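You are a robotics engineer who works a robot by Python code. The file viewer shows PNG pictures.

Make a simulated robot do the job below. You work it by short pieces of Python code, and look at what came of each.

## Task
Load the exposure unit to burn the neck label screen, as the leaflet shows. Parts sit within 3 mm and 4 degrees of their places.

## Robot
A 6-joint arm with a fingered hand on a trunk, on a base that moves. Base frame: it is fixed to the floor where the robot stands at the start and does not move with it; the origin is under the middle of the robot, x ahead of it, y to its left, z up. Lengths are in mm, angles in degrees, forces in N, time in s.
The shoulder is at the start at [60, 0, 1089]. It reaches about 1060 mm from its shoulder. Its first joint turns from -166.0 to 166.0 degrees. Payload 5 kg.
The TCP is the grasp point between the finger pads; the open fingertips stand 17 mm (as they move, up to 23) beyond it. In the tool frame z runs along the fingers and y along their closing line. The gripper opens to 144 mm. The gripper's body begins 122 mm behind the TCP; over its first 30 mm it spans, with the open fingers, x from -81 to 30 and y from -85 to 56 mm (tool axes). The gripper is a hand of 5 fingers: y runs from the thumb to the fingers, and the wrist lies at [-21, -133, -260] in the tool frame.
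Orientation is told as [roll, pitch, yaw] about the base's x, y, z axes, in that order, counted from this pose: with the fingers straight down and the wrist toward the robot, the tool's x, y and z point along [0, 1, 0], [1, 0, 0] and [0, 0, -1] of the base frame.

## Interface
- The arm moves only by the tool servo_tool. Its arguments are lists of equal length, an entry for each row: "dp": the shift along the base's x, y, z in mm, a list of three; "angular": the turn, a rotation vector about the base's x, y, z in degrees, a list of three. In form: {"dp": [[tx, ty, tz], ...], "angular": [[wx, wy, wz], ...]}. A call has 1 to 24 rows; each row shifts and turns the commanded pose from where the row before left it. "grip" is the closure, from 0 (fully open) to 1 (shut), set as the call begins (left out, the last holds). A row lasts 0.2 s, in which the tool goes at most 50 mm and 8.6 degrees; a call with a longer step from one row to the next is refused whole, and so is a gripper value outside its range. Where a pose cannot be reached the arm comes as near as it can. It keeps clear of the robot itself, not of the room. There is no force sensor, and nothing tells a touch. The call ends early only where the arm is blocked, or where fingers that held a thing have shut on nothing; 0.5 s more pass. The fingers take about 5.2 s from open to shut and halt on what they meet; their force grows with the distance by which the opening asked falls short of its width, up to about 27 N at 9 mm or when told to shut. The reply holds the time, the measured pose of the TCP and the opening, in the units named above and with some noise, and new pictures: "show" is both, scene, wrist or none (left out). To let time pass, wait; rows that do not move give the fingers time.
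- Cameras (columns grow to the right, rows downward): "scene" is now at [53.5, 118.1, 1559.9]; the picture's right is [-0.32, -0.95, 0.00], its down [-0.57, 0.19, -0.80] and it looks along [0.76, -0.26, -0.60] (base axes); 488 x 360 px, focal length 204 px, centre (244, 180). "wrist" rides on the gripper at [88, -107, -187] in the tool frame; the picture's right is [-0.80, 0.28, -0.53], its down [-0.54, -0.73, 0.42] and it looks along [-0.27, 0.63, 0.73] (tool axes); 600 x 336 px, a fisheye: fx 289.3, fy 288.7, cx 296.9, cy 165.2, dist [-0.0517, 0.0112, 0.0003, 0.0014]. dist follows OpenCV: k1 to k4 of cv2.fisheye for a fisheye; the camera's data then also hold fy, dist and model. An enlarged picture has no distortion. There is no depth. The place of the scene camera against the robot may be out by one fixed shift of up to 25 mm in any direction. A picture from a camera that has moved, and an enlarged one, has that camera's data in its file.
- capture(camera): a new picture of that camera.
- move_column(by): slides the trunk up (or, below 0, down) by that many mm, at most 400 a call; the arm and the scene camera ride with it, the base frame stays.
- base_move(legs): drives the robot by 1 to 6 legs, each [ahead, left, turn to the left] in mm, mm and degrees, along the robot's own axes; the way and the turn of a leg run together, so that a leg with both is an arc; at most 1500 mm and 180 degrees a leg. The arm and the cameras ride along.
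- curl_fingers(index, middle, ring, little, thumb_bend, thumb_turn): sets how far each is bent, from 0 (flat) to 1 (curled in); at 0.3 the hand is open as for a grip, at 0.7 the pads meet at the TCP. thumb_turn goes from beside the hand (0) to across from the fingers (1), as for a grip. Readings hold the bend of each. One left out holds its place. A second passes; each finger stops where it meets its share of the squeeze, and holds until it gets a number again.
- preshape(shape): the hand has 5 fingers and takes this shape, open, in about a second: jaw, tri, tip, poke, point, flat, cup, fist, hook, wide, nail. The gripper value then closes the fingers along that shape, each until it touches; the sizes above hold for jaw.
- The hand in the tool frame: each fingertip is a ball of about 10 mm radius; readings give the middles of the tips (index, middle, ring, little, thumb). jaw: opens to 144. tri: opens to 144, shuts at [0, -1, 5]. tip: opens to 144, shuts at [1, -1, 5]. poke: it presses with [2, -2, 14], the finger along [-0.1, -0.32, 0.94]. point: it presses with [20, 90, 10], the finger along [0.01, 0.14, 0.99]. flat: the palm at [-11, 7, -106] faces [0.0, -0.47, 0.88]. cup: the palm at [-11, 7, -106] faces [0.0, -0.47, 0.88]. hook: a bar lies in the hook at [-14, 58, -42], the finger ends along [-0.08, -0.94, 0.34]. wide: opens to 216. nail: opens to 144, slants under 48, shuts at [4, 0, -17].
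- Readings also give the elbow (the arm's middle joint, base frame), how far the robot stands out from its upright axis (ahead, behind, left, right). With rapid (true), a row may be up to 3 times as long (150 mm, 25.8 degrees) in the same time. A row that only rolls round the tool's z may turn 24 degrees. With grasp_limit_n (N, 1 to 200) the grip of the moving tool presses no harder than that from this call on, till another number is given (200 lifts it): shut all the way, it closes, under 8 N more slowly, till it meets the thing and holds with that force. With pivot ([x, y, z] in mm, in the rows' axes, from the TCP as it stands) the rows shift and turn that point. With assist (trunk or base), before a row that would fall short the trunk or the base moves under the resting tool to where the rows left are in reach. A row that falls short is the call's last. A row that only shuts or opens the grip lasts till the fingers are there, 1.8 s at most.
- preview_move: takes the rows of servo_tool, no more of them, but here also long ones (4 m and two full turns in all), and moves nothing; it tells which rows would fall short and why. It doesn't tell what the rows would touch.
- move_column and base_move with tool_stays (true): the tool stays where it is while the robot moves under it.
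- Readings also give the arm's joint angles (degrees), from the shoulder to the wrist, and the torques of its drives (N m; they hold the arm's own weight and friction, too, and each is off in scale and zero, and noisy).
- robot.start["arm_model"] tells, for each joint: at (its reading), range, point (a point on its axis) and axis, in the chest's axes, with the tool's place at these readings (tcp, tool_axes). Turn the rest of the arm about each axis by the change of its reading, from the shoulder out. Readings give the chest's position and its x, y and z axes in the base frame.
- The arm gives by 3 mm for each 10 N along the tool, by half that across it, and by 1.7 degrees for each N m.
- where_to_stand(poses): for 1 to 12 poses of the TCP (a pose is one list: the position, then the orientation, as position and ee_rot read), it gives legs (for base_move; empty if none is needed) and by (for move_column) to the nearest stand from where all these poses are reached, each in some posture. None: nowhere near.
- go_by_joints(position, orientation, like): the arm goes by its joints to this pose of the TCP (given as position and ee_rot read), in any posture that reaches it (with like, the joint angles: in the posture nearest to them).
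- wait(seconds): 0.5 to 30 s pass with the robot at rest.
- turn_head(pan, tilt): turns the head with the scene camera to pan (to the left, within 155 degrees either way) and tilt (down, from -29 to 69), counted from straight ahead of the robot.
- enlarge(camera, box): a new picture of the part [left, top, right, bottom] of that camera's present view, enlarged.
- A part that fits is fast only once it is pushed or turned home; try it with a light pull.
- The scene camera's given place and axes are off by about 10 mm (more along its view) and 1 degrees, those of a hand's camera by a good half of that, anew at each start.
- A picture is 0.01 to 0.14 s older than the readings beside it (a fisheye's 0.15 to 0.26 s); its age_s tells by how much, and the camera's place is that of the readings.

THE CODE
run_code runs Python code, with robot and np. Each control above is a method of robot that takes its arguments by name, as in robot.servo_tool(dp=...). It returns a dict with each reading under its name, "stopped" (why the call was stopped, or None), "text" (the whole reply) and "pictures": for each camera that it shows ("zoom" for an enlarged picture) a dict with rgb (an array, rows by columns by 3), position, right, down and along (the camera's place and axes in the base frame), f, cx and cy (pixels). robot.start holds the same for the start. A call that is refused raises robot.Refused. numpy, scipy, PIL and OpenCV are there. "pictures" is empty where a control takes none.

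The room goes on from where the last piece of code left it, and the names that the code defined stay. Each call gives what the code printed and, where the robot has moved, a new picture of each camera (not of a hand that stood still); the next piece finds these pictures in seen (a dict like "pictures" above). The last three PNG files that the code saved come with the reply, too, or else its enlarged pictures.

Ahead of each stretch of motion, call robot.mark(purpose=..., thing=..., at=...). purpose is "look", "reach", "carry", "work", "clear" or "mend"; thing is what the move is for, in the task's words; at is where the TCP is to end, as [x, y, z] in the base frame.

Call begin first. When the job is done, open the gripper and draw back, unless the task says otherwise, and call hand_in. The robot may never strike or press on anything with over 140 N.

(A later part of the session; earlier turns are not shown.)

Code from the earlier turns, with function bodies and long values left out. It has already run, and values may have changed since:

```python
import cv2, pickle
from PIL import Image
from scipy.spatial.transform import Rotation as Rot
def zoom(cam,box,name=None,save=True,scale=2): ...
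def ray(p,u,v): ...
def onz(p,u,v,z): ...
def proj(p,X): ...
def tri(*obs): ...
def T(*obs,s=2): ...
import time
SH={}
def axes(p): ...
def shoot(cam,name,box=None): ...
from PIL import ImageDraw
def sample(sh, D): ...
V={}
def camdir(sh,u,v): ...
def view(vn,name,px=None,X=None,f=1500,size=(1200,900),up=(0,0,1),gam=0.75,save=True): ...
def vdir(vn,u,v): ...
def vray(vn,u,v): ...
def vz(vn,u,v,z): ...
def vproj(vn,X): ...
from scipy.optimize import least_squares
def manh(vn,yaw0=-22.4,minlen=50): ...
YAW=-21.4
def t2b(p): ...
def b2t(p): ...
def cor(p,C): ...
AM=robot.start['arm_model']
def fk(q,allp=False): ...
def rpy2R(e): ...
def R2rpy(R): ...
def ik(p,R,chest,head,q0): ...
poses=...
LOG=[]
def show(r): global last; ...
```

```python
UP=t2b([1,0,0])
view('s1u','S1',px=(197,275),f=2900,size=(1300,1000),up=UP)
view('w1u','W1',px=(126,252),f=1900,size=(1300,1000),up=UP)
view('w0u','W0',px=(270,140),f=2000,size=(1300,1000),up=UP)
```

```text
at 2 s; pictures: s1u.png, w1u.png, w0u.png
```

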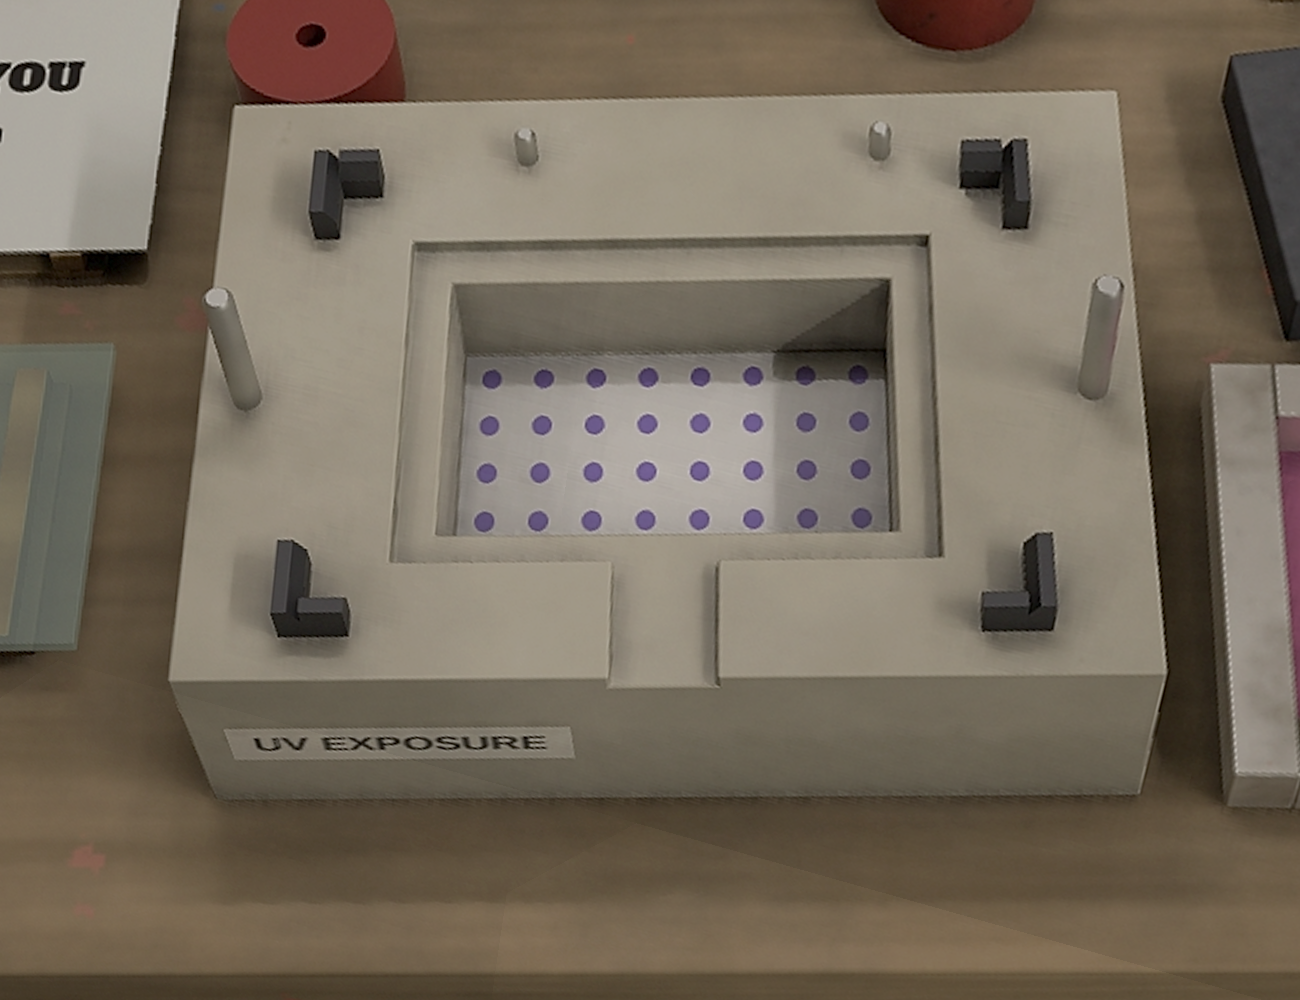

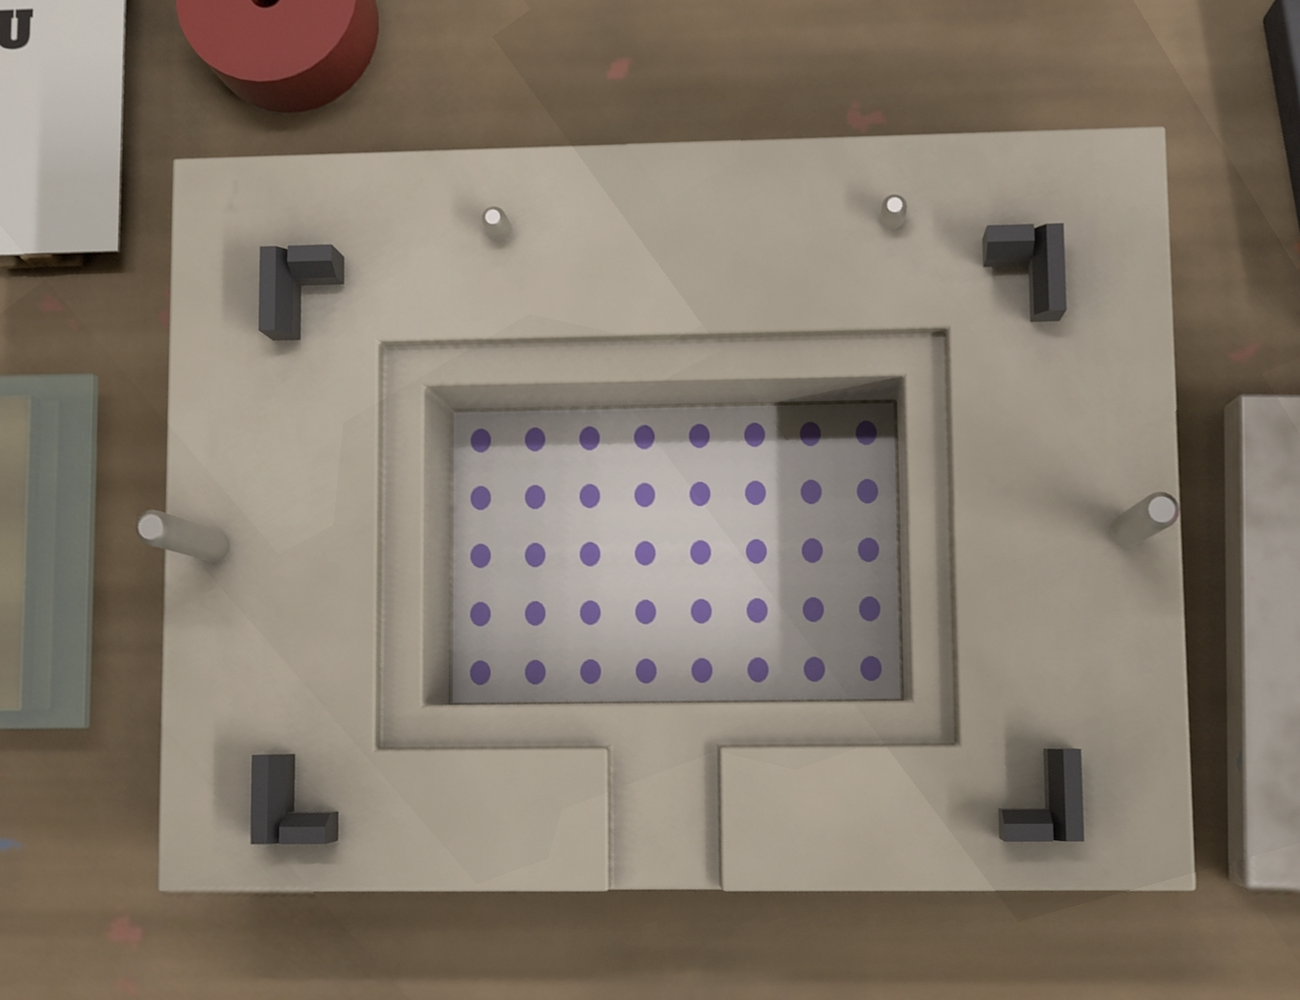

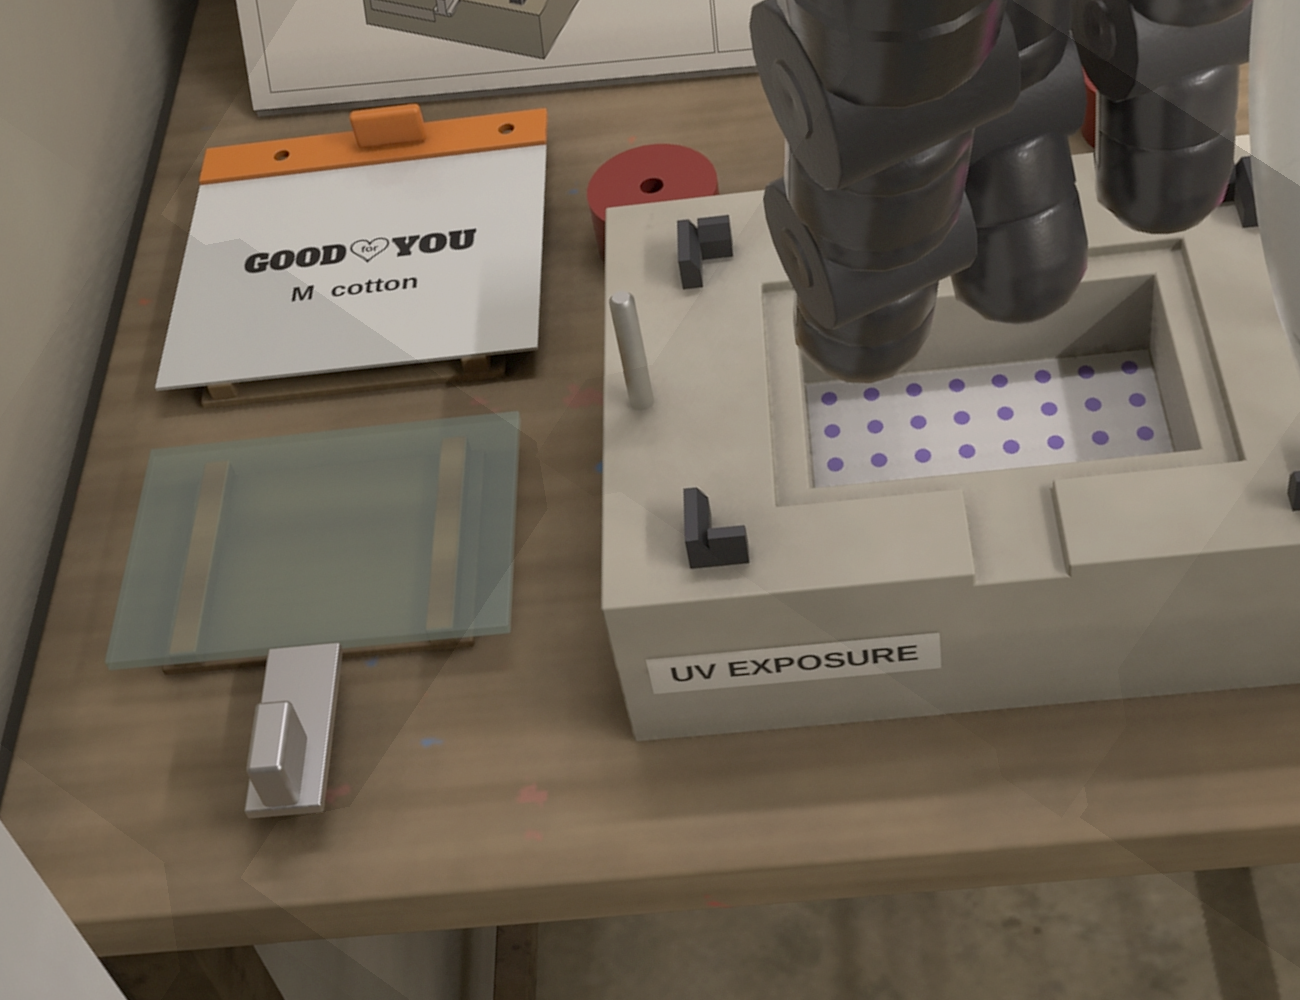

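```python
OBS={}
def obs(vn,d,sig=1.2):
    for k,p in d.items(): OBS[(V[vn]['shot'],k)]=(vdir(vn,*p),sig/V[vn]['f'],vn,p)
obs('s1u',dict(uFL=(170,681),uFR=(1167,673),uBL=(233,105),uBR=(1117,91),uFLb=(216,798),uFRb=(1141,794),rFL=(390,562),rFR=(943,557),rBL=(413,241),rBR=(930,234),sBL=(612,561),sBR=(719,561),sFL=(607,678),sFR=(719,677),wFL=(435,536),wFR=(899,531),wBL=(453,283),wBR=(891,278),dowL=(217,298),dowR=(1109,286),pinL=(525,133),pinR=(880,126),L00=(492,379),L07=(858,375),L30=(484,521),L37=(861,518),WL=(311,35)),1.5)
obs('w1u',dict(uFL=(159,891),uFR=(1196,890),uBL=(174,159),uBR=(1164,127),rFL=(375,749),rFR=(960,744),rBL=(380,341),rBR=(950,327),sBL=(608,746),sBR=(721,745),sFL=(608,891),sFR=(723,891),wFL=(422,706),wFR=(913,700),wBL=(425,387),wBR=(905,376),dowL=(150,527),dowR=(1162,510),pinL=(492,216),pinR=(894,205),L00=(481,440),L07=(866,432),L30=(480,614),L37=(869,608)))
obs('w0u',dict(uFL=(602,609),uBL=(607,208),uFLb=(636,741),rFL=(776,506),rFR=(1246,460),rBL=(762,284),rBR=(1185,238),sBL=(963,490),sBR=(1056,480),sFL=(973,573),sFR=(1071,566),wFL=(809,489),wFR=(1201,449),wBR=(1156,274),dowL=(622,298),L00=(829,398),L07=(1129,367),WL=(651,185),fh1=(281,155),fh2=(506,128),fFL=(156,388),fFR=(537,348),fBL=(206,149),fBR=(547,108),gFL=(107,662),gFR=(511,627),gBL=(151,450),gBR=(520,411)))
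obs('s1all',dict(fFL=(284,506),fFR=(499,527),fh1=(384,368),fh2=(514,381),fBL=(340,353),fBR=(540,371),WR=(874,430),bh1=(1081,465),bFL=(1009,471),bFR=(1154,485),gFL=(222,675),gFR=(443,698),gBL=(271,547),gBR=(479,567),lfL=(376,330),lfR=(923,402)))
obs('w1all',dict(fFL=(322,386),fFR=(537,467),fh1=(464,231),fh2=(599,279),fBL=(424,202),fBR=(630,273),WL=(648,385),WR=(979,441),bh1=(1208,531),bFL=(1121,521),bFR=(1284,578),gFL=(216,581),gFR=(429,669),gBL=(297,437),gBR=(502,515),lfL=(472,173),lfR=(1050,403)))
obs('leaf',dict(lfTR=(1325,245)));obs('vw',dict(lfTL=(941,69)));obs('vs',dict(lfTL=(589,364),uFL=(628,599),uFR=(785.5,606),uBR=(784.5,538),WR=(763.5,525),fFL=(552,556),fFR=(631,559),gFL=(531,604),uFRb=(783.5,637)),1.0);obs('leaf',dict(lfTL=(164,68)),4)
P={};PR={}
def par(k,v,s=None):
    P[k]=float(v)
    if s: PR[k]=(float(v),s)
    elif k in PR: del PR[k]
for k,v in dict(ux=830,uy=215,uz=900,ua=0,zt=825,uf=-88,ub=102,uw=130,rl=52,rw=77,sw=15,wl=42,ww=66,rd=4,dw=120,dh=60,px=82,pl=45,pr=-62,ph=12).items(): par(k,v,30)
def Rz(a):
    c,s=np.cos(np.radians(a)),np.sin(np.radians(a));return np.array([[c,-s,0],[s,c,0],[0,0,1]])
def U2b(p,l): return t2b(np.array(l,float)@Rz(p['ua']).T+[p['ux'],p['uy'],p['uz']])
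def b2U(p,X): return (b2t(X)-[p['ux'],p['uy'],p['uz']])@Rz(p['ua'])
def unitpts(p):
    d={}
    for n,s in (('L',1),('R',-1)):
        d['uF'+n]=(p['uf'],s*p['uw'],0);d['uB'+n]=(p['ub'],s*p['uw'],0);d['uF'+n+'b']=(p['uf'],s*p['uw'],p['zt']-p['uz'])
        d['rF'+n]=(-p['rl'],s*p['rw'],0);d['rB'+n]=(p['rl'],s*p['rw'],0)
        d['sF'+n]=(p['uf'],s*p['sw'],0);d['sB'+n]=(-p['rl'],s*p['sw'],0)
        d['wF'+n]=(-p['wl'],s*p['ww'],-p['rd']);d['wB'+n]=(p['wl'],s*p['ww'],-p['rd'])
        d['dow'+n]=(0,s*p['dw'],p['dh'])
    d['pinL']=(p['px'],p['pl'],p['ph']);d['pinR']=(p['px'],p['pr'],p['ph'])
    X=U2b(p,list(d.values()));return dict(zip(d,X))
MODELS=[unitpts]
def allpts(p):
    d={}
    for m in MODELS: d.update(m(p))
    for k in FREE: d[k]=t2b([p[k+'.u'],p[k+'.v'],p[k+'.z']])
    return d
FREE=[]
for c,sr,st in (('wrist',.6,6),('scene',1.,15)):
    for i in range(3): par(f'{c}.r{i}',0,sr);par(f'{c}.t{i}',0,st)
for k,s in (('odo.x',1.),('odo.y',1.),('odo.a',.1)): par(k,0,s)
def campose(p,n):
    sh=SH[n];c=sh['cam']
    r=np.radians([p[f'{c}.r{i}']+p.get(f'{n}.r{i}',0) for i in range(3)]);t=np.array([p[f'{c}.t{i}']+p.get(f'{n}.t{i}',0) for i in range(3)])
    R=sh['R0']@cv2.Rodrigues(r)[0];o=sh['o0']+sh['R0']@t
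    if n in('S0','W0'):
        A=Rz(p['odo.a']);R=A@R;o=A@o+[p['odo.x'],p['odo.y'],0]
    return R,o
def trirays(rs):
    A=np.zeros((3,3));b=np.zeros(3)
    for o,d in rs:
        M=np.eye(3)-np.outer(d,d);A+=M;b+=M@o
    X=np.linalg.solve(A,b);return X,[round(float(np.linalg.norm(np.cross(X-o,d))),1) for o,d in rs]
VERT={'S0':SH['S0']['R0'].T@Rot.from_euler('xyz',[.16,1.0,-22.24],degrees=True).as_matrix()[:,2],'W0':SH['W0']['R0'].T@Rot.from_euler('xyz',[.13,-.18,-21.01],degrees=True).as_matrix()[:,2]}
EXTRA=[lambda p:[(p['fh1.z']-p['fh2.z'])/.3,(p['gFL.z']-p['gBR.z'])/.3,(p['gFR.z']-p['gBL.z'])/.3,(p['WL.z']-p['WR.z'])/.2,(p['lfL.z']-p['lfR.z'])/.3]]
def BA(verbose=True,only=None):
    global COV,KEYS
    known=allpts(P)
    for n in {s for s,_ in OBS}:
        if f'{n}.r0' not in P:
            for i in range(3): par(f'{n}.r{i}',0,.06);par(f'{n}.t{i}',0,.4)
    for k in {k for _,k in OBS}-set(known):
        rs=[(campose(P,s)[1],campose(P,s)[0]@v[0]) for (s,kk),v in OBS.items() if kk==k]
        if len(rs)>1:
            X=b2t(trirays(rs)[0]);FREE.append(k)
            for a,b in zip('uvz',X): par(f'{k}.{a}',b,200)
    known=allpts(P);by={}
    for (s,k),v in OBS.items():
        if k in known: by.setdefault(s,[]).append((k,v))
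    pre={}
    for s,l in by.items():
        D=np.array([v[0] for k,v in l]);e1=np.cross(D,[0,1,0]);e1/=np.linalg.norm(e1,axis=1)[:,None];e2=np.cross(D,e1);sg=np.array([v[1] for k,v in l])
        pre[s]=([k for k,v in l],e1/sg[:,None],e2/sg[:,None])
    KEYS=[k for k in P if only is None or only(k)]
    def res(x,lab=False):
        p=dict(P);p.update(zip(KEYS,x));X=allpts(p);out=[];L=[]
        for s,(ks,e1,e2) in pre.items():
            R,o=campose(p,s);c=(np.array([X[k] for k in ks])-o)@R;c/=np.linalg.norm(c,axis=1)[:,None]
            a,b=(c*e1).sum(1),(c*e2).sum(1);out+=[a,b]
            if lab: L+=[(round(float(np.hypot(i,j)),1),s,k) for i,j,k in zip(a,b,ks)]
            if s in VERT: out.append((R@VERT[s])[:2]/np.radians(.08))
        if lab: return L
        for e in EXTRA: out.append(np.array(e(p)))
        out.append(np.array([(p[k]-v)/s for k,(v,s) in PR.items()]))
        return np.concatenate(out)
    sol=least_squares(res,[P[k] for k in KEYS],loss='soft_l1',f_scale=2,x_scale='jac',max_nfev=40)
    P.update(zip(KEYS,sol.x));COV=np.linalg.pinv(sol.jac.T@sol.jac)
    for n in SH: SH[n]['R'],SH[n]['o']=campose(P,n)
    L=res(sol.x,True)
    if verbose: print('cost',round(sol.cost,1),'n',len(L),'worst',sorted(L)[::-1][:6])
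def pp(*pre):
    sd=dict(zip(KEYS,np.sqrt(np.abs(np.diag(COV)))))
    print(', '.join(f"{k}={P[k]:.2f}±{sd.get(k,0):.2f}" for k in P if any((k.startswith(a) if a else '.' not in k) for a in pre)))
t0=time.time();BA();print(time.time()-t0)
pp('');pp('wrist','scene','odo')
for k in sorted(FREE): print(k,b2t(allpts(P)[k]).round(1))
```

```text
cost 267.8 n 123 worst [(11.3, 'W1', 'lfL'), (6.3, 'W1', 'gFR'), (5.9, 'S1', 'lfR'), (5.2, 'W1', 'fh2'), (4.6, 'W1', 'fh1'), (4.3, 'W1', 'bh1')]
0.9120631217956543
ux=826.82±5.54, uy=212.68±5.84, uz=904.67±6.45, ua=-0.22±0.33, zt=834.43±6.72, uf=-86.63±0.63, ub=102.20±0.79, uw=127.87±0.90, rl=51.91±0.38, rw=72.59±0.52, sw=14.21±0.15, wl=40.92±0.32, ww=61.63±0.45, rd=5.22±0.33, dw=114.61±0.83, dh=48.19±0.59, px=81.18±0.74, pl=41.49±0.45, pr=-59.12±0.50, ph=11.10±1.01
wrist.r0=-0.09±0.20, wrist.t0=-3.40±5.47, wrist.r1=-0.05±0.19, wrist.t1=-0.40±5.36, wrist.r2=0.49±0.26, wrist.t2=2.53±5.33, scene.r0=0.33±0.19, scene.t0=-0.21±5.31, scene.r1=-0.15±0.28, scene.t1=-5.18±5.57, scene.r2=-0.34±0.22, scene.t2=-1.21±5.75, odo.x=-1.54±1.39, odo.y=2.05±1.63, odo.a=0.01±0.08
L00 [859.2 265.9 864.6]
L07 [859.4 160.1 862.8]
L30 [811.1 266.1 864.4]
L37 [811.5 160.3 862.1]
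WL [993.8 329.3 859.6]
WR [1032.   124.   860.4]
bFL [1033.    19.3  823.2]
bFR [1038.3  -89.1  816.2]
bh1 [1052.8  -37.   814.1]
fBL [1063.1  527.7  855.9]
fBR [1066.1  375.7  852.2]
fFL [919.6 529.1 850.6]
fFR [920.9 376.9 847.4]
fh1 [1048.   489.8  860.2]
fh2 [1047.   390.7  860.2]
gBL [878.4 521.9 858.8]
gBR [881.4 381.  854.4]
gFL [781.2 523.6 854.4]
gFR [777.2 379.8 858.7]
lfL [1137.5  532.4  803.3]
lfR [1108.    82.1  803.3]
lfTL [1252.1  503.  1109.6]
at 2 s; pictures: none, as the robot has not moved
```

```python
def sheet(keys,fn='sheet',f=4000,cell=160,cols=8):
    X=allpts(P);rows=(len(keys)+cols-1)//cols
    im=Image.new('RGB',(cols*cell,rows*cell));dr=ImageDraw.Draw(im)
    for i,(s,k) in enumerate(keys):
        sh=SH[s];tgt=sh['o']+sh['R']@OBS[(s,k)][0] if (s,k) in OBS else X[k]
        w=view(f'{fn}{i}',s,X=tgt,f=f,size=(cell,cell),up=UP,save=False);w['key']=(s,k)
        x0,y0=i%cols*cell,i//cols*cell;im.paste(Image.fromarray(w['rgb']),(x0,y0))
        c=np.array([x0+cell/2-.5,y0+cell/2-.5])
        for d in ((1,0),(-1,0),(0,1),(0,-1)): dr.line([tuple(c+np.array(d)*4),tuple(c+np.array(d)*12)],fill=(0,255,0))
        if k in X:
            q=vproj(f'{fn}{i}',X[k])+[x0-.5,y0-.5];dr.ellipse([q[0]-1.5,q[1]-1.5,q[0]+1.5,q[1]+1.5],fill=(255,0,0))
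        dr.text((x0+2,y0+2),f'{i} {s} {k}',fill=(255,255,0));dr.rectangle([x0,y0,x0+cell,y0+cell],outline=(0,0,0))
    im.save(fn+'.png')
sheet([k for k,v in OBS.items() if v[2] in('s1all','w1all','vs','vw','leaf')])
```

```text
at 2 s; pictures: sheet.png
```

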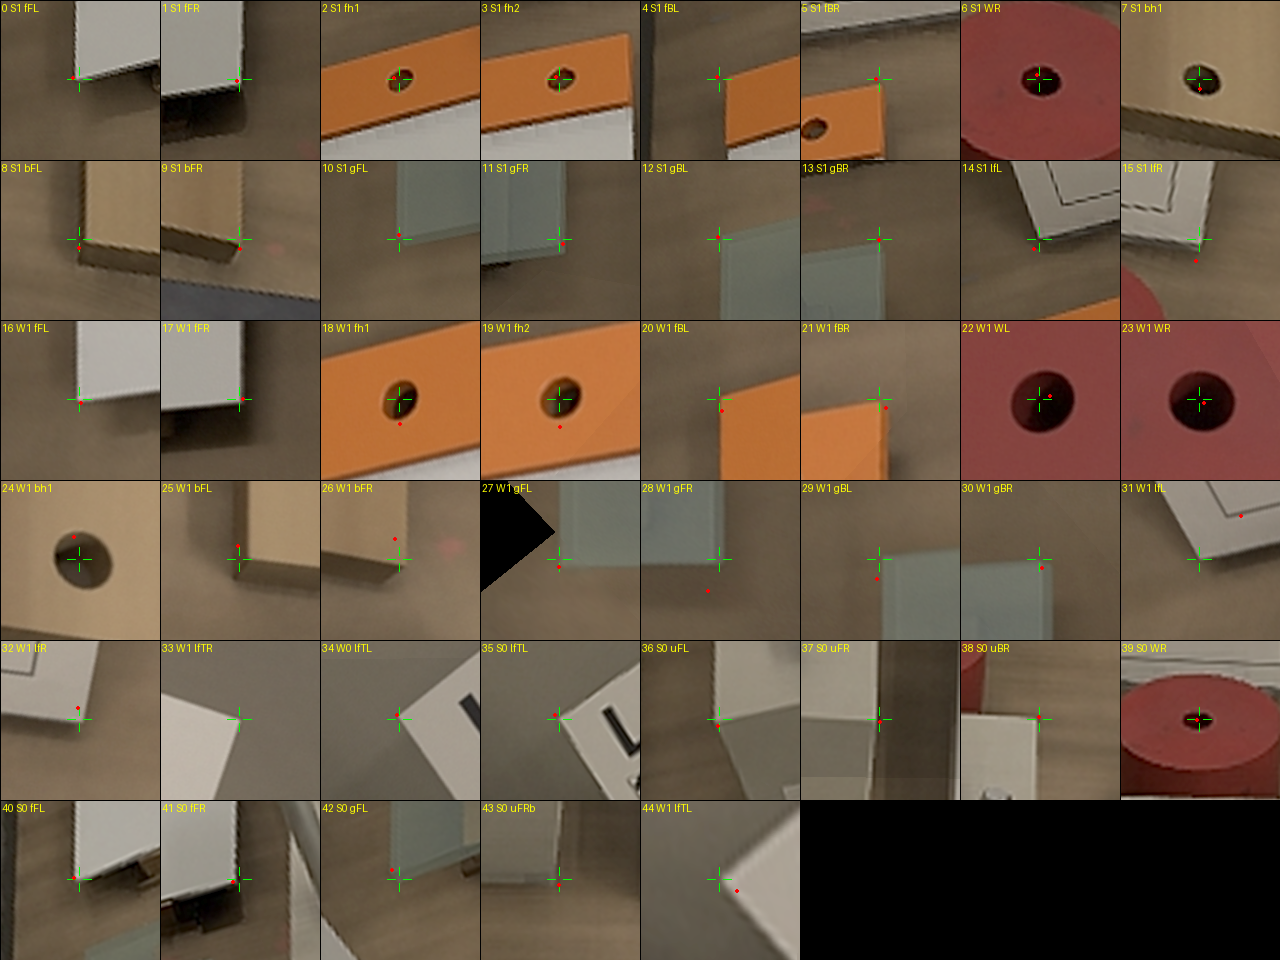

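```python
for i in range(3): BA()
pp('');pp('wrist','scene','odo');pp('S0','S1','W0','W1')
for n in SH: print(n,SH[n]['o0'],SH[n]['R0'].T.round(4).tolist())
print({k:v for k,v in SH['W1']['tiles'][3].items() if k!='rgb'})
P0=dict(P);OB0=dict(OBS)
for cam in 'SW':
  for sc in (.98,1.02):
    for k,v in OB0.items():
        d=v[0]*([sc,sc,1] if k[0][0]==cam else 1);OBS[k]=(d/np.linalg.norm(d),)+v[1:]
    P.update(P0);print(cam,sc,end=' ');BA()
OBS.update(OB0);P.update(P0)
```

```text
cost 31.6 n 123 worst [(2.2, 'W0', 'sFL'), (1.7, 'S1', 'gFR'), (1.7, 'S0', 'gFL'), (1.4, 'W1', 'sBR'), (1.4, 'W1', 'sBL'), (1.4, 'W0', 'sBR')]
cost 31.6 n 123 worst [(2.2, 'W0', 'sFL'), (1.7, 'S1', 'gFR'), (1.7, 'S0', 'gFL'), (1.4, 'W1', 'sBR'), (1.4, 'W1', 'sBL'), (1.4, 'W0', 'sBR')]
cost 31.6 n 123 worst [(2.2, 'W0', 'sFL'), (1.7, 'S1', 'gFR'), (1.7, 'S0', 'gFL'), (1.4, 'W1', 'sBR'), (1.4, 'W1', 'sBL'), (1.4, 'W0', 'sBR')]
ux=821.39±5.31, uy=207.94±5.73, uz=916.88±6.07, ua=0.07±0.29, zt=847.78±6.27, uf=-84.92±0.51, ub=99.82±0.62, uw=124.92±0.73, rl=50.81±0.31, rw=71.02±0.42, sw=13.91±0.13, wl=40.08±0.26, ww=60.29±0.36, rd=5.07±0.30, dw=112.22±0.67, dh=46.60±0.46, px=78.93±0.62, pl=40.28±0.38, pr=-57.77±0.42, ph=11.93±0.92
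wrist.r0=-0.39±0.17, wrist.t0=-2.90±5.41, wrist.r1=0.03±0.14, wrist.t1=-0.93±5.36, wrist.r2=0.17±0.22, wrist.t2=1.12±5.21, scene.r0=0.96±0.08, scene.t0=6.03±5.21, scene.r1=-0.62±0.24, scene.t1=-4.14±5.29, scene.r2=-0.74±0.18, scene.t2=4.53±5.34, odo.x=-0.07±0.99, odo.y=0.07±0.98, odo.a=0.04±0.07
S0.r0=0.06±0.06, S0.t0=-0.04±0.39, S0.r1=-0.01±0.05, S0.t1=-0.19±0.40, S0.r2=0.02±0.06, S0.t2=0.03±0.40, W0.r0=-0.01±0.05, W0.t0=-0.09±0.39, W0.r1=-0.01±0.05, W0.t1=0.12±0.39, W0.r2=-0.03±0.06, W0.t2=-0.06±0.38, S1.r0=-0.06±0.06, S1.t0=0.04±0.39, S1.r1=0.00±0.05, S1.t1=0.18±0.40, S1.r2=-0.02±0.06, S1.t2=-0.03±0.40, W1.r0=0.01±0.05, W1.t0=0.07±0.39, W1.r1=0.01±0.05, W1.t1=-0.13±0.40, W1.r2=0.03±0.06, W1.t2=0.06±0.38
S0 [  53.5  118.1 1559.9] [[-0.3213, -0.947, 0.0005], [-0.5663, 0.1917, -0.8016], [0.759, -0.2579, -0.5979]]
W0 [ 430.8  102.3 1382.3] [[0.2835, -0.7957, 0.5352], [-0.7253, -0.543, -0.4232], [0.6274, -0.2682, -0.7311]]
S1 [ 436.    25.6 1559.9] [[-0.6389, -0.7693, 0.0004], [-0.4599, 0.3816, -0.8018], [0.6167, -0.5124, -0.5976]]
W1 [ 783.6 -124.1 1381.6] [[-0.0186, -0.845, 0.5345], [-0.8721, -0.2478, -0.422], [0.489, -0.4739, -0.7323]]
{'position': array([ 783.6, -124.1, 1381.6]), 'right': array([-0.02, -0.84,  0.53]), 'down': array([-0.87, -0.25, -0.42]), 'along': array([ 0.49, -0.47, -0.73]), 'f': 1466.4, 'cx': 462.6, 'cy': 992.9, 'age_s': 0.211}
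S 0.98 cost 42.8 n 123 worst [(2.4, 'W0', 'sFL'), (1.8, 'S1', 'wBL'), (1.8, 'S1', 'gFL'), (1.6, 'S1', 'gFR'), (1.6, 'S0', 'gFL'), (1.5, 'W1', 'sBL')]
S 1.02 cost 48.7 n 123 worst [(2.6, 'S1', 'uFL'), (2.3, 'S0', 'gFL'), (2.1, 'W0', 'sFL'), (2.0, 'S1', 'gFR'), (1.9, 'S1', 'uBL'), (1.8, 'S1', 'uFRb')]
W 0.98 cost 67.3 n 123 worst [(4.7, 'W1', 'dowL'), (2.5, 'W1', 'rBR'), (2.4, 'W1', 'uFL'), (2.3, 'W0', 'sFL'), (2.1, 'S0', 'gFL'), (2.0, 'W1', 'wFL')]
W 1.02 cost 57.6 n 123 worst [(3.1, 'W1', 'uFL'), (2.3, 'W0', 'sFL'), (2.1, 'W1', 'uBR'), (2.1, 'W1', 'dowL'), (1.9, 'W1', 'wBR'), (1.9, 'W1', 'sBL')]
at 2 s; pictures: none, as the robot has not moved
```

```python
BA();BA()
for k in sorted(FREE): print(k,b2t(allpts(P)[k]).round(1))
g=t2b([790,440,875])
view('s1g','S1',X=g,f=3800,size=(1000,900),up=UP)
view('w1g','W1',X=g,f=2500,size=(1000,900),up=UP)
view('w0g','W0',X=g,f=3600,size=(1000,900),up=UP)
```

```text
cost 31.6 n 123 worst [(2.2, 'W0', 'sFL'), (1.7, 'S1', 'gFR'), (1.7, 'S0', 'gFL'), (1.4, 'W1', 'sBR'), (1.4, 'W1', 'sBL'), (1.4, 'W0', 'sBR')]
cost 31.6 n 123 worst [(2.2, 'W0', 'sFL'), (1.7, 'S1', 'gFR'), (1.7, 'S0', 'gFL'), (1.4, 'W1', 'sBR'), (1.4, 'W1', 'sBL'), (1.4, 'W0', 'sBR')]
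L00 [852.7 259.9 877.7]
L07 [852.8 156.5 877.6]
L30 [805.7 259.9 877.9]
L37 [806.1 156.6 877. ]
WL [982.3 322.2 875. ]
WR [1021.4  122.1  875. ]
bFL [1012.1   24.1  856.6]
bFR [1013.9  -77.   854.9]
bh1 [1026.   -27.3  854.8]
fBL [1056.   519.3  862.8]
fBR [1057.   368.8  862.6]
fFL [912.4 518.9 859.8]
fFR [913.  368.9 859.5]
fh1 [1045.2  484.   863.1]
fh2 [1045.2  385.8  863.2]
gBL [875.8 514.2 862.8]
gBR [876.5 373.6 863.1]
gFL [776.6 513.2 863. ]
gFR [776.5 372.9 862.8]
lfL [1094.5  505.8  851.8]
lfR [1074.5   85.5  851.8]
lfTL [1246.9  499.8 1111.5]
at 2 s; pictures: s1g.png, w1g.png, w0g.png
```

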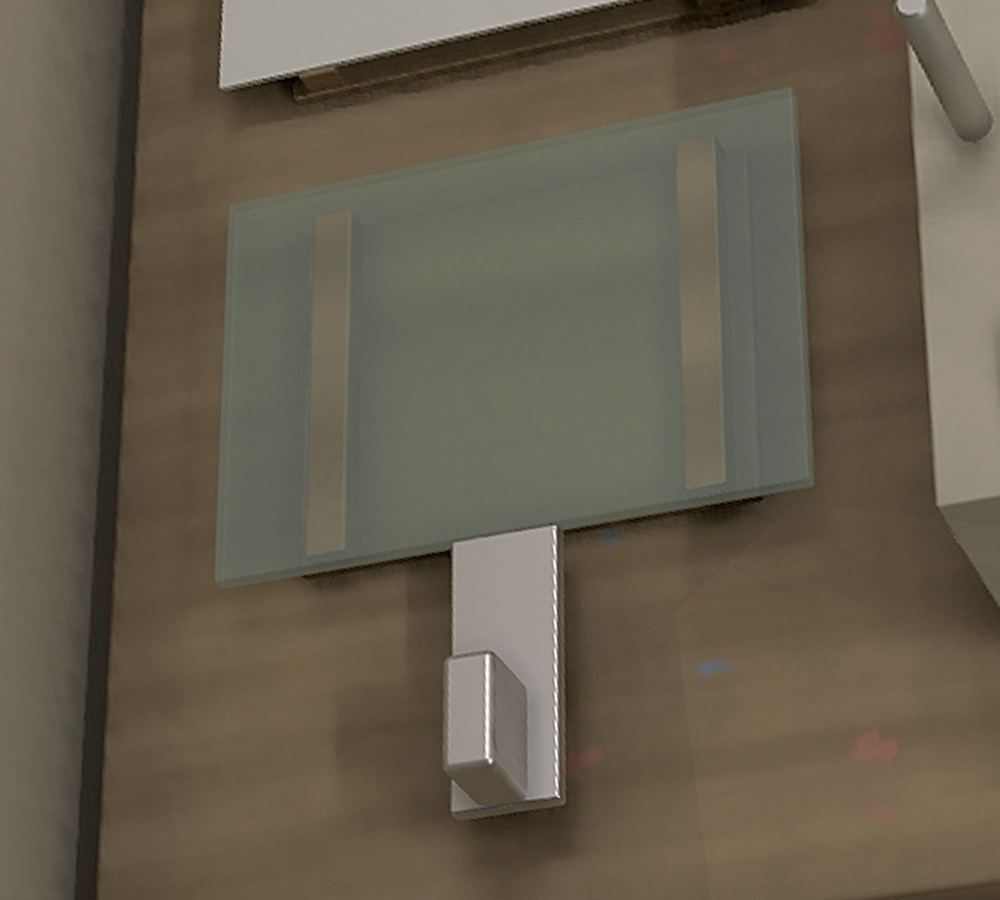

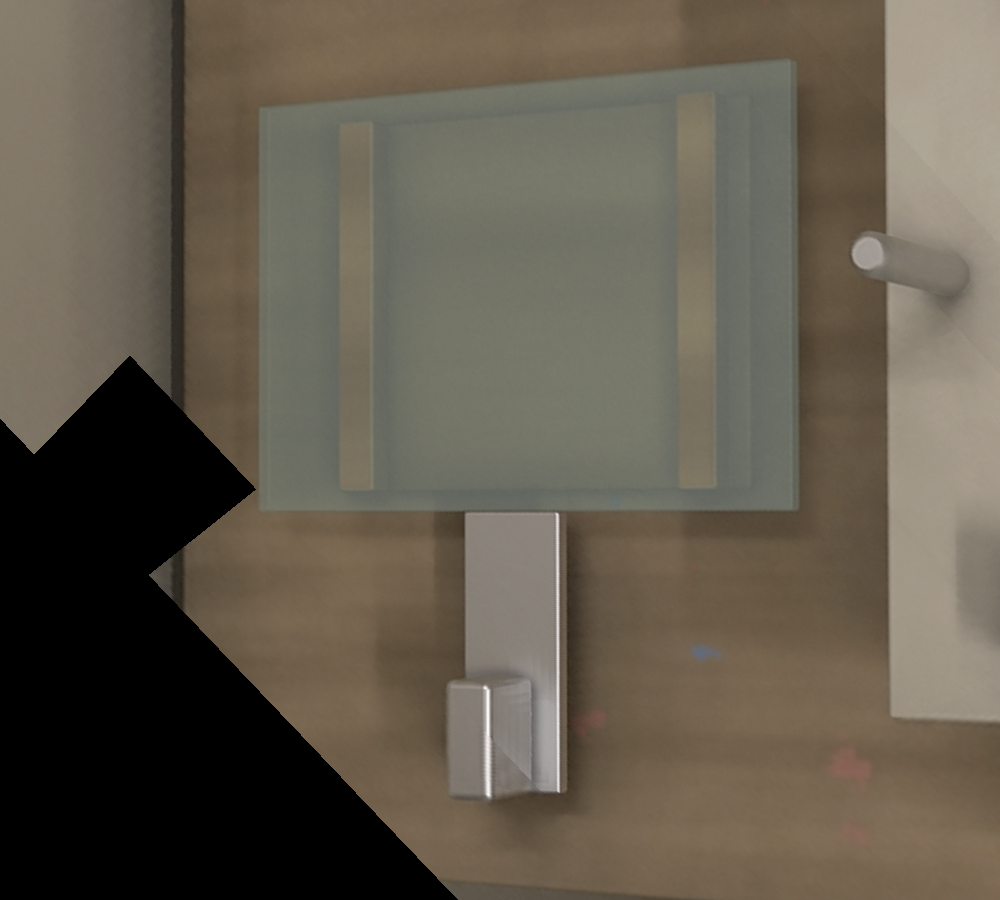

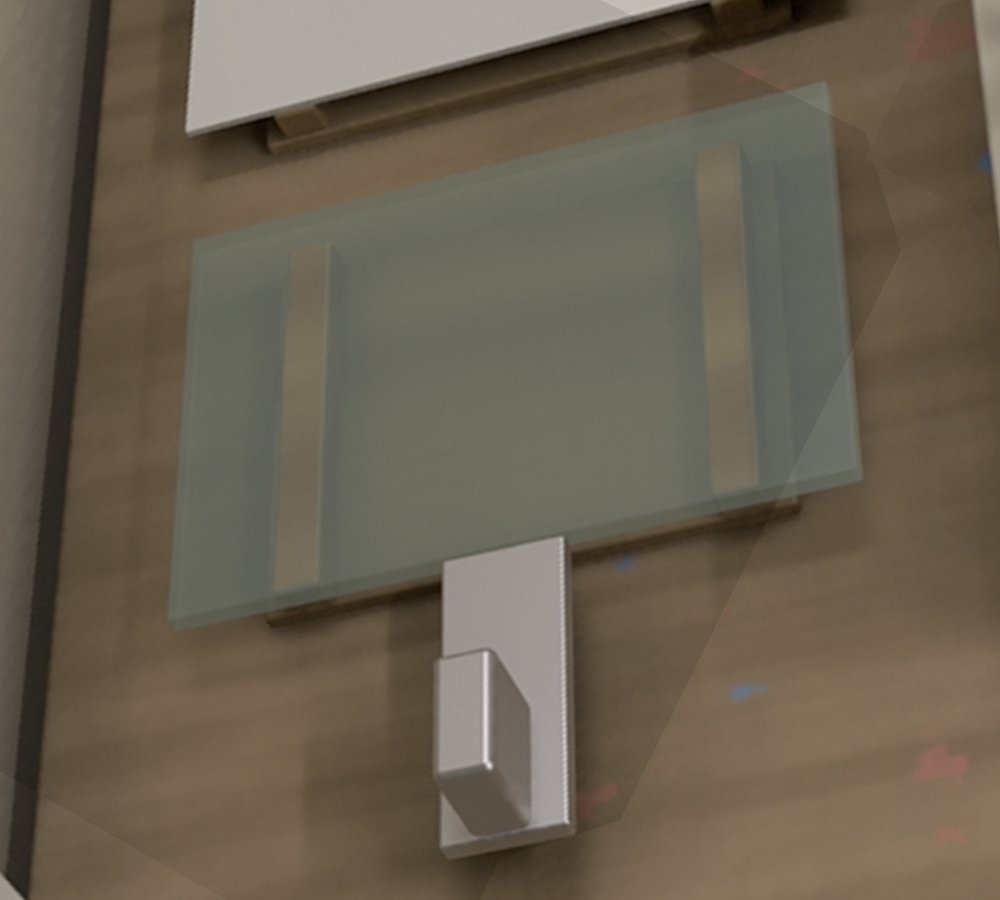

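```python
def TV(*a):
    X,e=trirays([vray(*x) for x in a]);return b2t(X).round(1),e
for k,a in dict(hFL=((444,770),(448,799),(433,777)),hFR=((494,763),(493,799),(491,767)),hBL=((444,655),(447,681),(435,657)),hBR=((494,650),(491,680),(492,647)),hbFR=((526,797),(533,790),(530,826)),tFR=((560,796),(562,792),(573,822)),tBR=((557,525),(560,512),(565,536)),tBL=((452,542),(465,512),(443,561)),gBL=((230,205),(260,107),(194,240)),gBR=((792,88),(791,59),(826,83)),gFR=((811,478),(794,510),(859,466)),gFL=((216,580),(260,510),(169,618)),gFRb=((814,486),(799,509),(862,480))).items():
    print(k,TV(('s1g',*a[0]),('w1g',*a[1]),('w0g',*a[2])))
print('wall',b2t(vz('w1g',172,300,847)),b2t(vz('s1g',100,400,847)),'edge',b2t(vz('w1g',185,300,847)),b2t(vz('w0g',65,400,847)))
g=t2b([1030,440,868])
view('s1f','S1',X=g,f=5000,size=(1000,600),up=UP)
view('w1f','W1',X=g,f=3400,size=(1000,600),up=UP)
view('w0f','W0',X=g,f=5000,size=(1000,600),up=UP)
```

```text
hFL (array([711.2, 448.4, 885.3]), [0.1, 0.5, 0.4])
hFR (array([711.7, 437.8, 884. ]), [0.1, 0.7, 0.6])
hBL (array([737.7, 448.8, 884.6]), [0.3, 0.3, 0.2])
hBR (array([738.1, 438.3, 883.1]), [0.1, 0.2, 0.3])
hbFR (array([711.8, 438. , 863.8]), [0.5, 0.7, 0.3])
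tFR (array([711.5, 430.6, 862.9]), [0.4, 0.3, 0.1])
tBR (array([775.9, 431.2, 862.6]), [0.2, 0.3, 0.2])
tBL (array([775.9, 455.9, 863.1]), [0.1, 0.2, 0.1])
gBL (array([876. , 513.6, 863.2]), [0.1, 0.2, 0.3])
gBR (array([876. , 373.7, 863. ]), [0.0, 0.2, 0.1])
gFR (array([776.2, 373. , 863.6]), [0.2, 0.1, 0.2])
gFL (array([776.4, 513.2, 863.5]), [0.0, 0.2, 0.2])
gFRb (array([776.5, 373.7, 859.1]), [0.1, 0.2, 0.2])
wall [830.89 551.15 847.  ] [839.24 553.96 847.  ] edge [830.73 547.06 847.  ] [854.72 550.26 847.  ]
at 2 s; pictures: s1f.png, w1f.png, w0f.png
```

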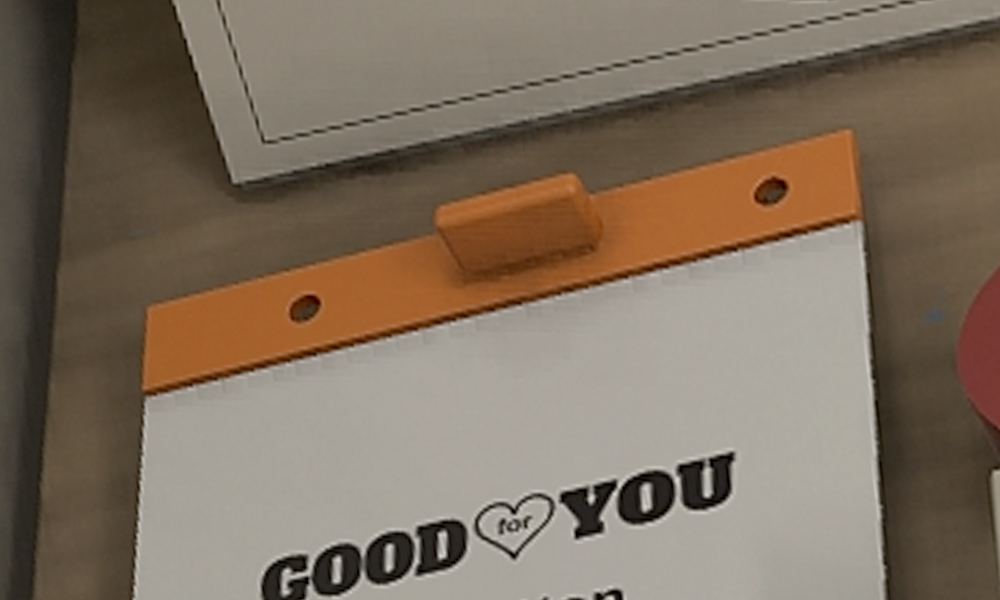

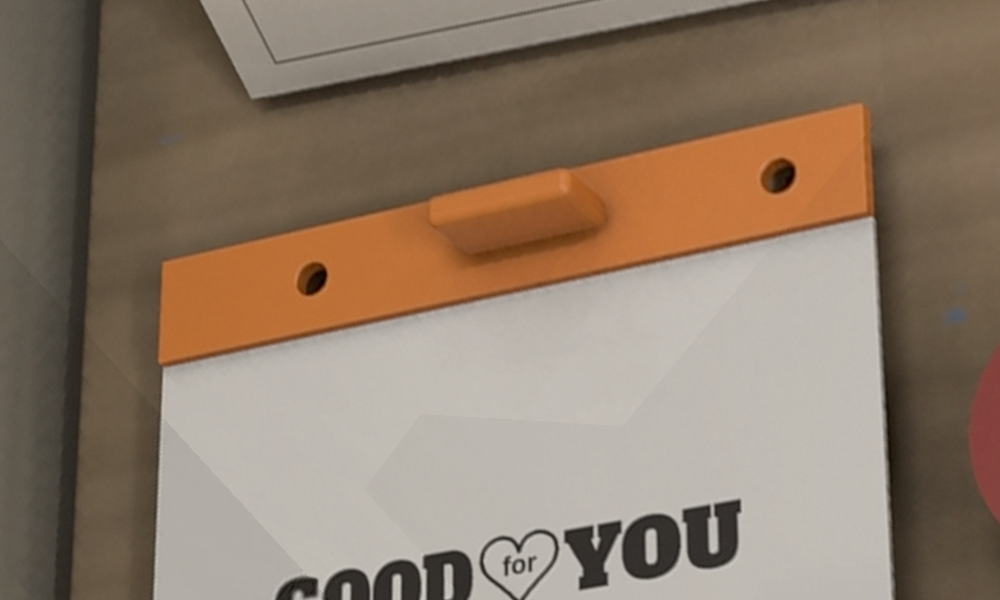

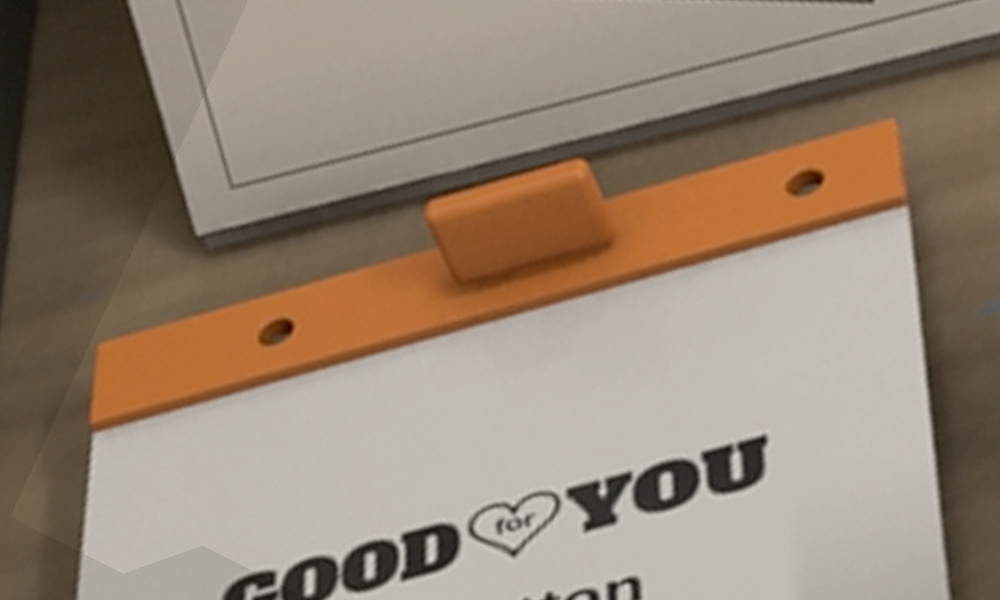

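```python
for k,a in dict(h1=((305,308),(312,279),(276,332)),h2=((771,191),(778,175.5),(804,183)),FL=((435,224),(430,225),(427,217)),BL=((435,207),(429,200),(427,201)),FR=((575,192),(568,194),(585,173)),BR=((574,173),(567,168),(584,158)),bFL=((468,273),(468,254),(458,285)),barFL=((142,388),(159,361),(90,425)),barBL=((147,307),(163,263),(98,343)),barBR=((851,129),(863,103),(895,119)),barFR=((858,213),(868,213),(904,200)),leaf=((232,182),(251,98),(200,236))).items():
    print(k,TV(('s1f',*a[0]),('w1f',*a[1]),('w0f',*a[2])))
print('hole dia',np.linalg.norm(vz('w1f',761,178,863)-vz('w1f',796,172,863)),'pin dia',np.linalg.norm(vz('w1u',881,209,927)-vz('w1u',907,209,927)),'pin top',np.linalg.norm(vz('w1u',886,209,929)-vz('w1u',902,209,929)),'dowel',np.linalg.norm(vz('w1g',872,231,962)-vz('w1g',866,277,962)),np.linalg.norm(vz('w1g',870,237,964)-vz('w1g',866,269,964)))
g=t2b([880,-40,868])
view('s1s','S1',X=g,f=3000,size=(1000,1100),up=UP)
view('w1s','W1',X=g,f=1900,size=(1000,1100),up=UP)
g=t2b([1120,-30,868])
a=view('s1b','S1',X=g,f=4000,size=(650,1000),up=UP,save=False)
b=view('w1b','W1',X=g,f=2400,size=(650,1000),up=UP,save=False)
Image.fromarray(np.hstack([a['rgb'],b['rgb']])).save('b.png')
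```

```text
h1 (array([1045.5,  484. ,  862.6]), [0.2, 0.0, 0.2])
h2 (array([1045.9,  385.9,  862.4]), [0.2, 0.0, 0.2])
FL (array([1042.4,  448.8,  880.1]), [0.2, 0.4, 0.3])
BL (array([1047.8,  449.2,  879.4]), [0.1, 0.2, 0.2])
FR (array([1042.2,  420. ,  879.9]), [0.3, 0.1, 0.3])
BR (array([1048.1,  420.6,  878.8]), [0.2, 0.1, 0.1])
bFL (array([1043.1,  449. ,  863.6]), [0.5, 0.1, 0.4])
barFL (array([1035.7,  519.4,  861.5]), [0.3, 0.1, 0.2])
barBL (array([1056.1,  518.7,  863. ]), [0.1, 0.1, 0.2])
barBR (array([1056.7,  368.9,  862.3]), [0.0, 0.1, 0.1])
barFR (array([1035.1,  368.9,  861.6]), [0.3, 0.2, 0.2])
leaf (array([1095. ,  505.9,  851.9]), [0.2, 0.2, 0.4])
hole dia 6.903551195368993 pin dia 6.261179338969464 pin top 3.8360090730829093 dowel 8.125875367410677 5.623954884442428
at 2 s; pictures: s1s.png, w1s.png, b.png
```

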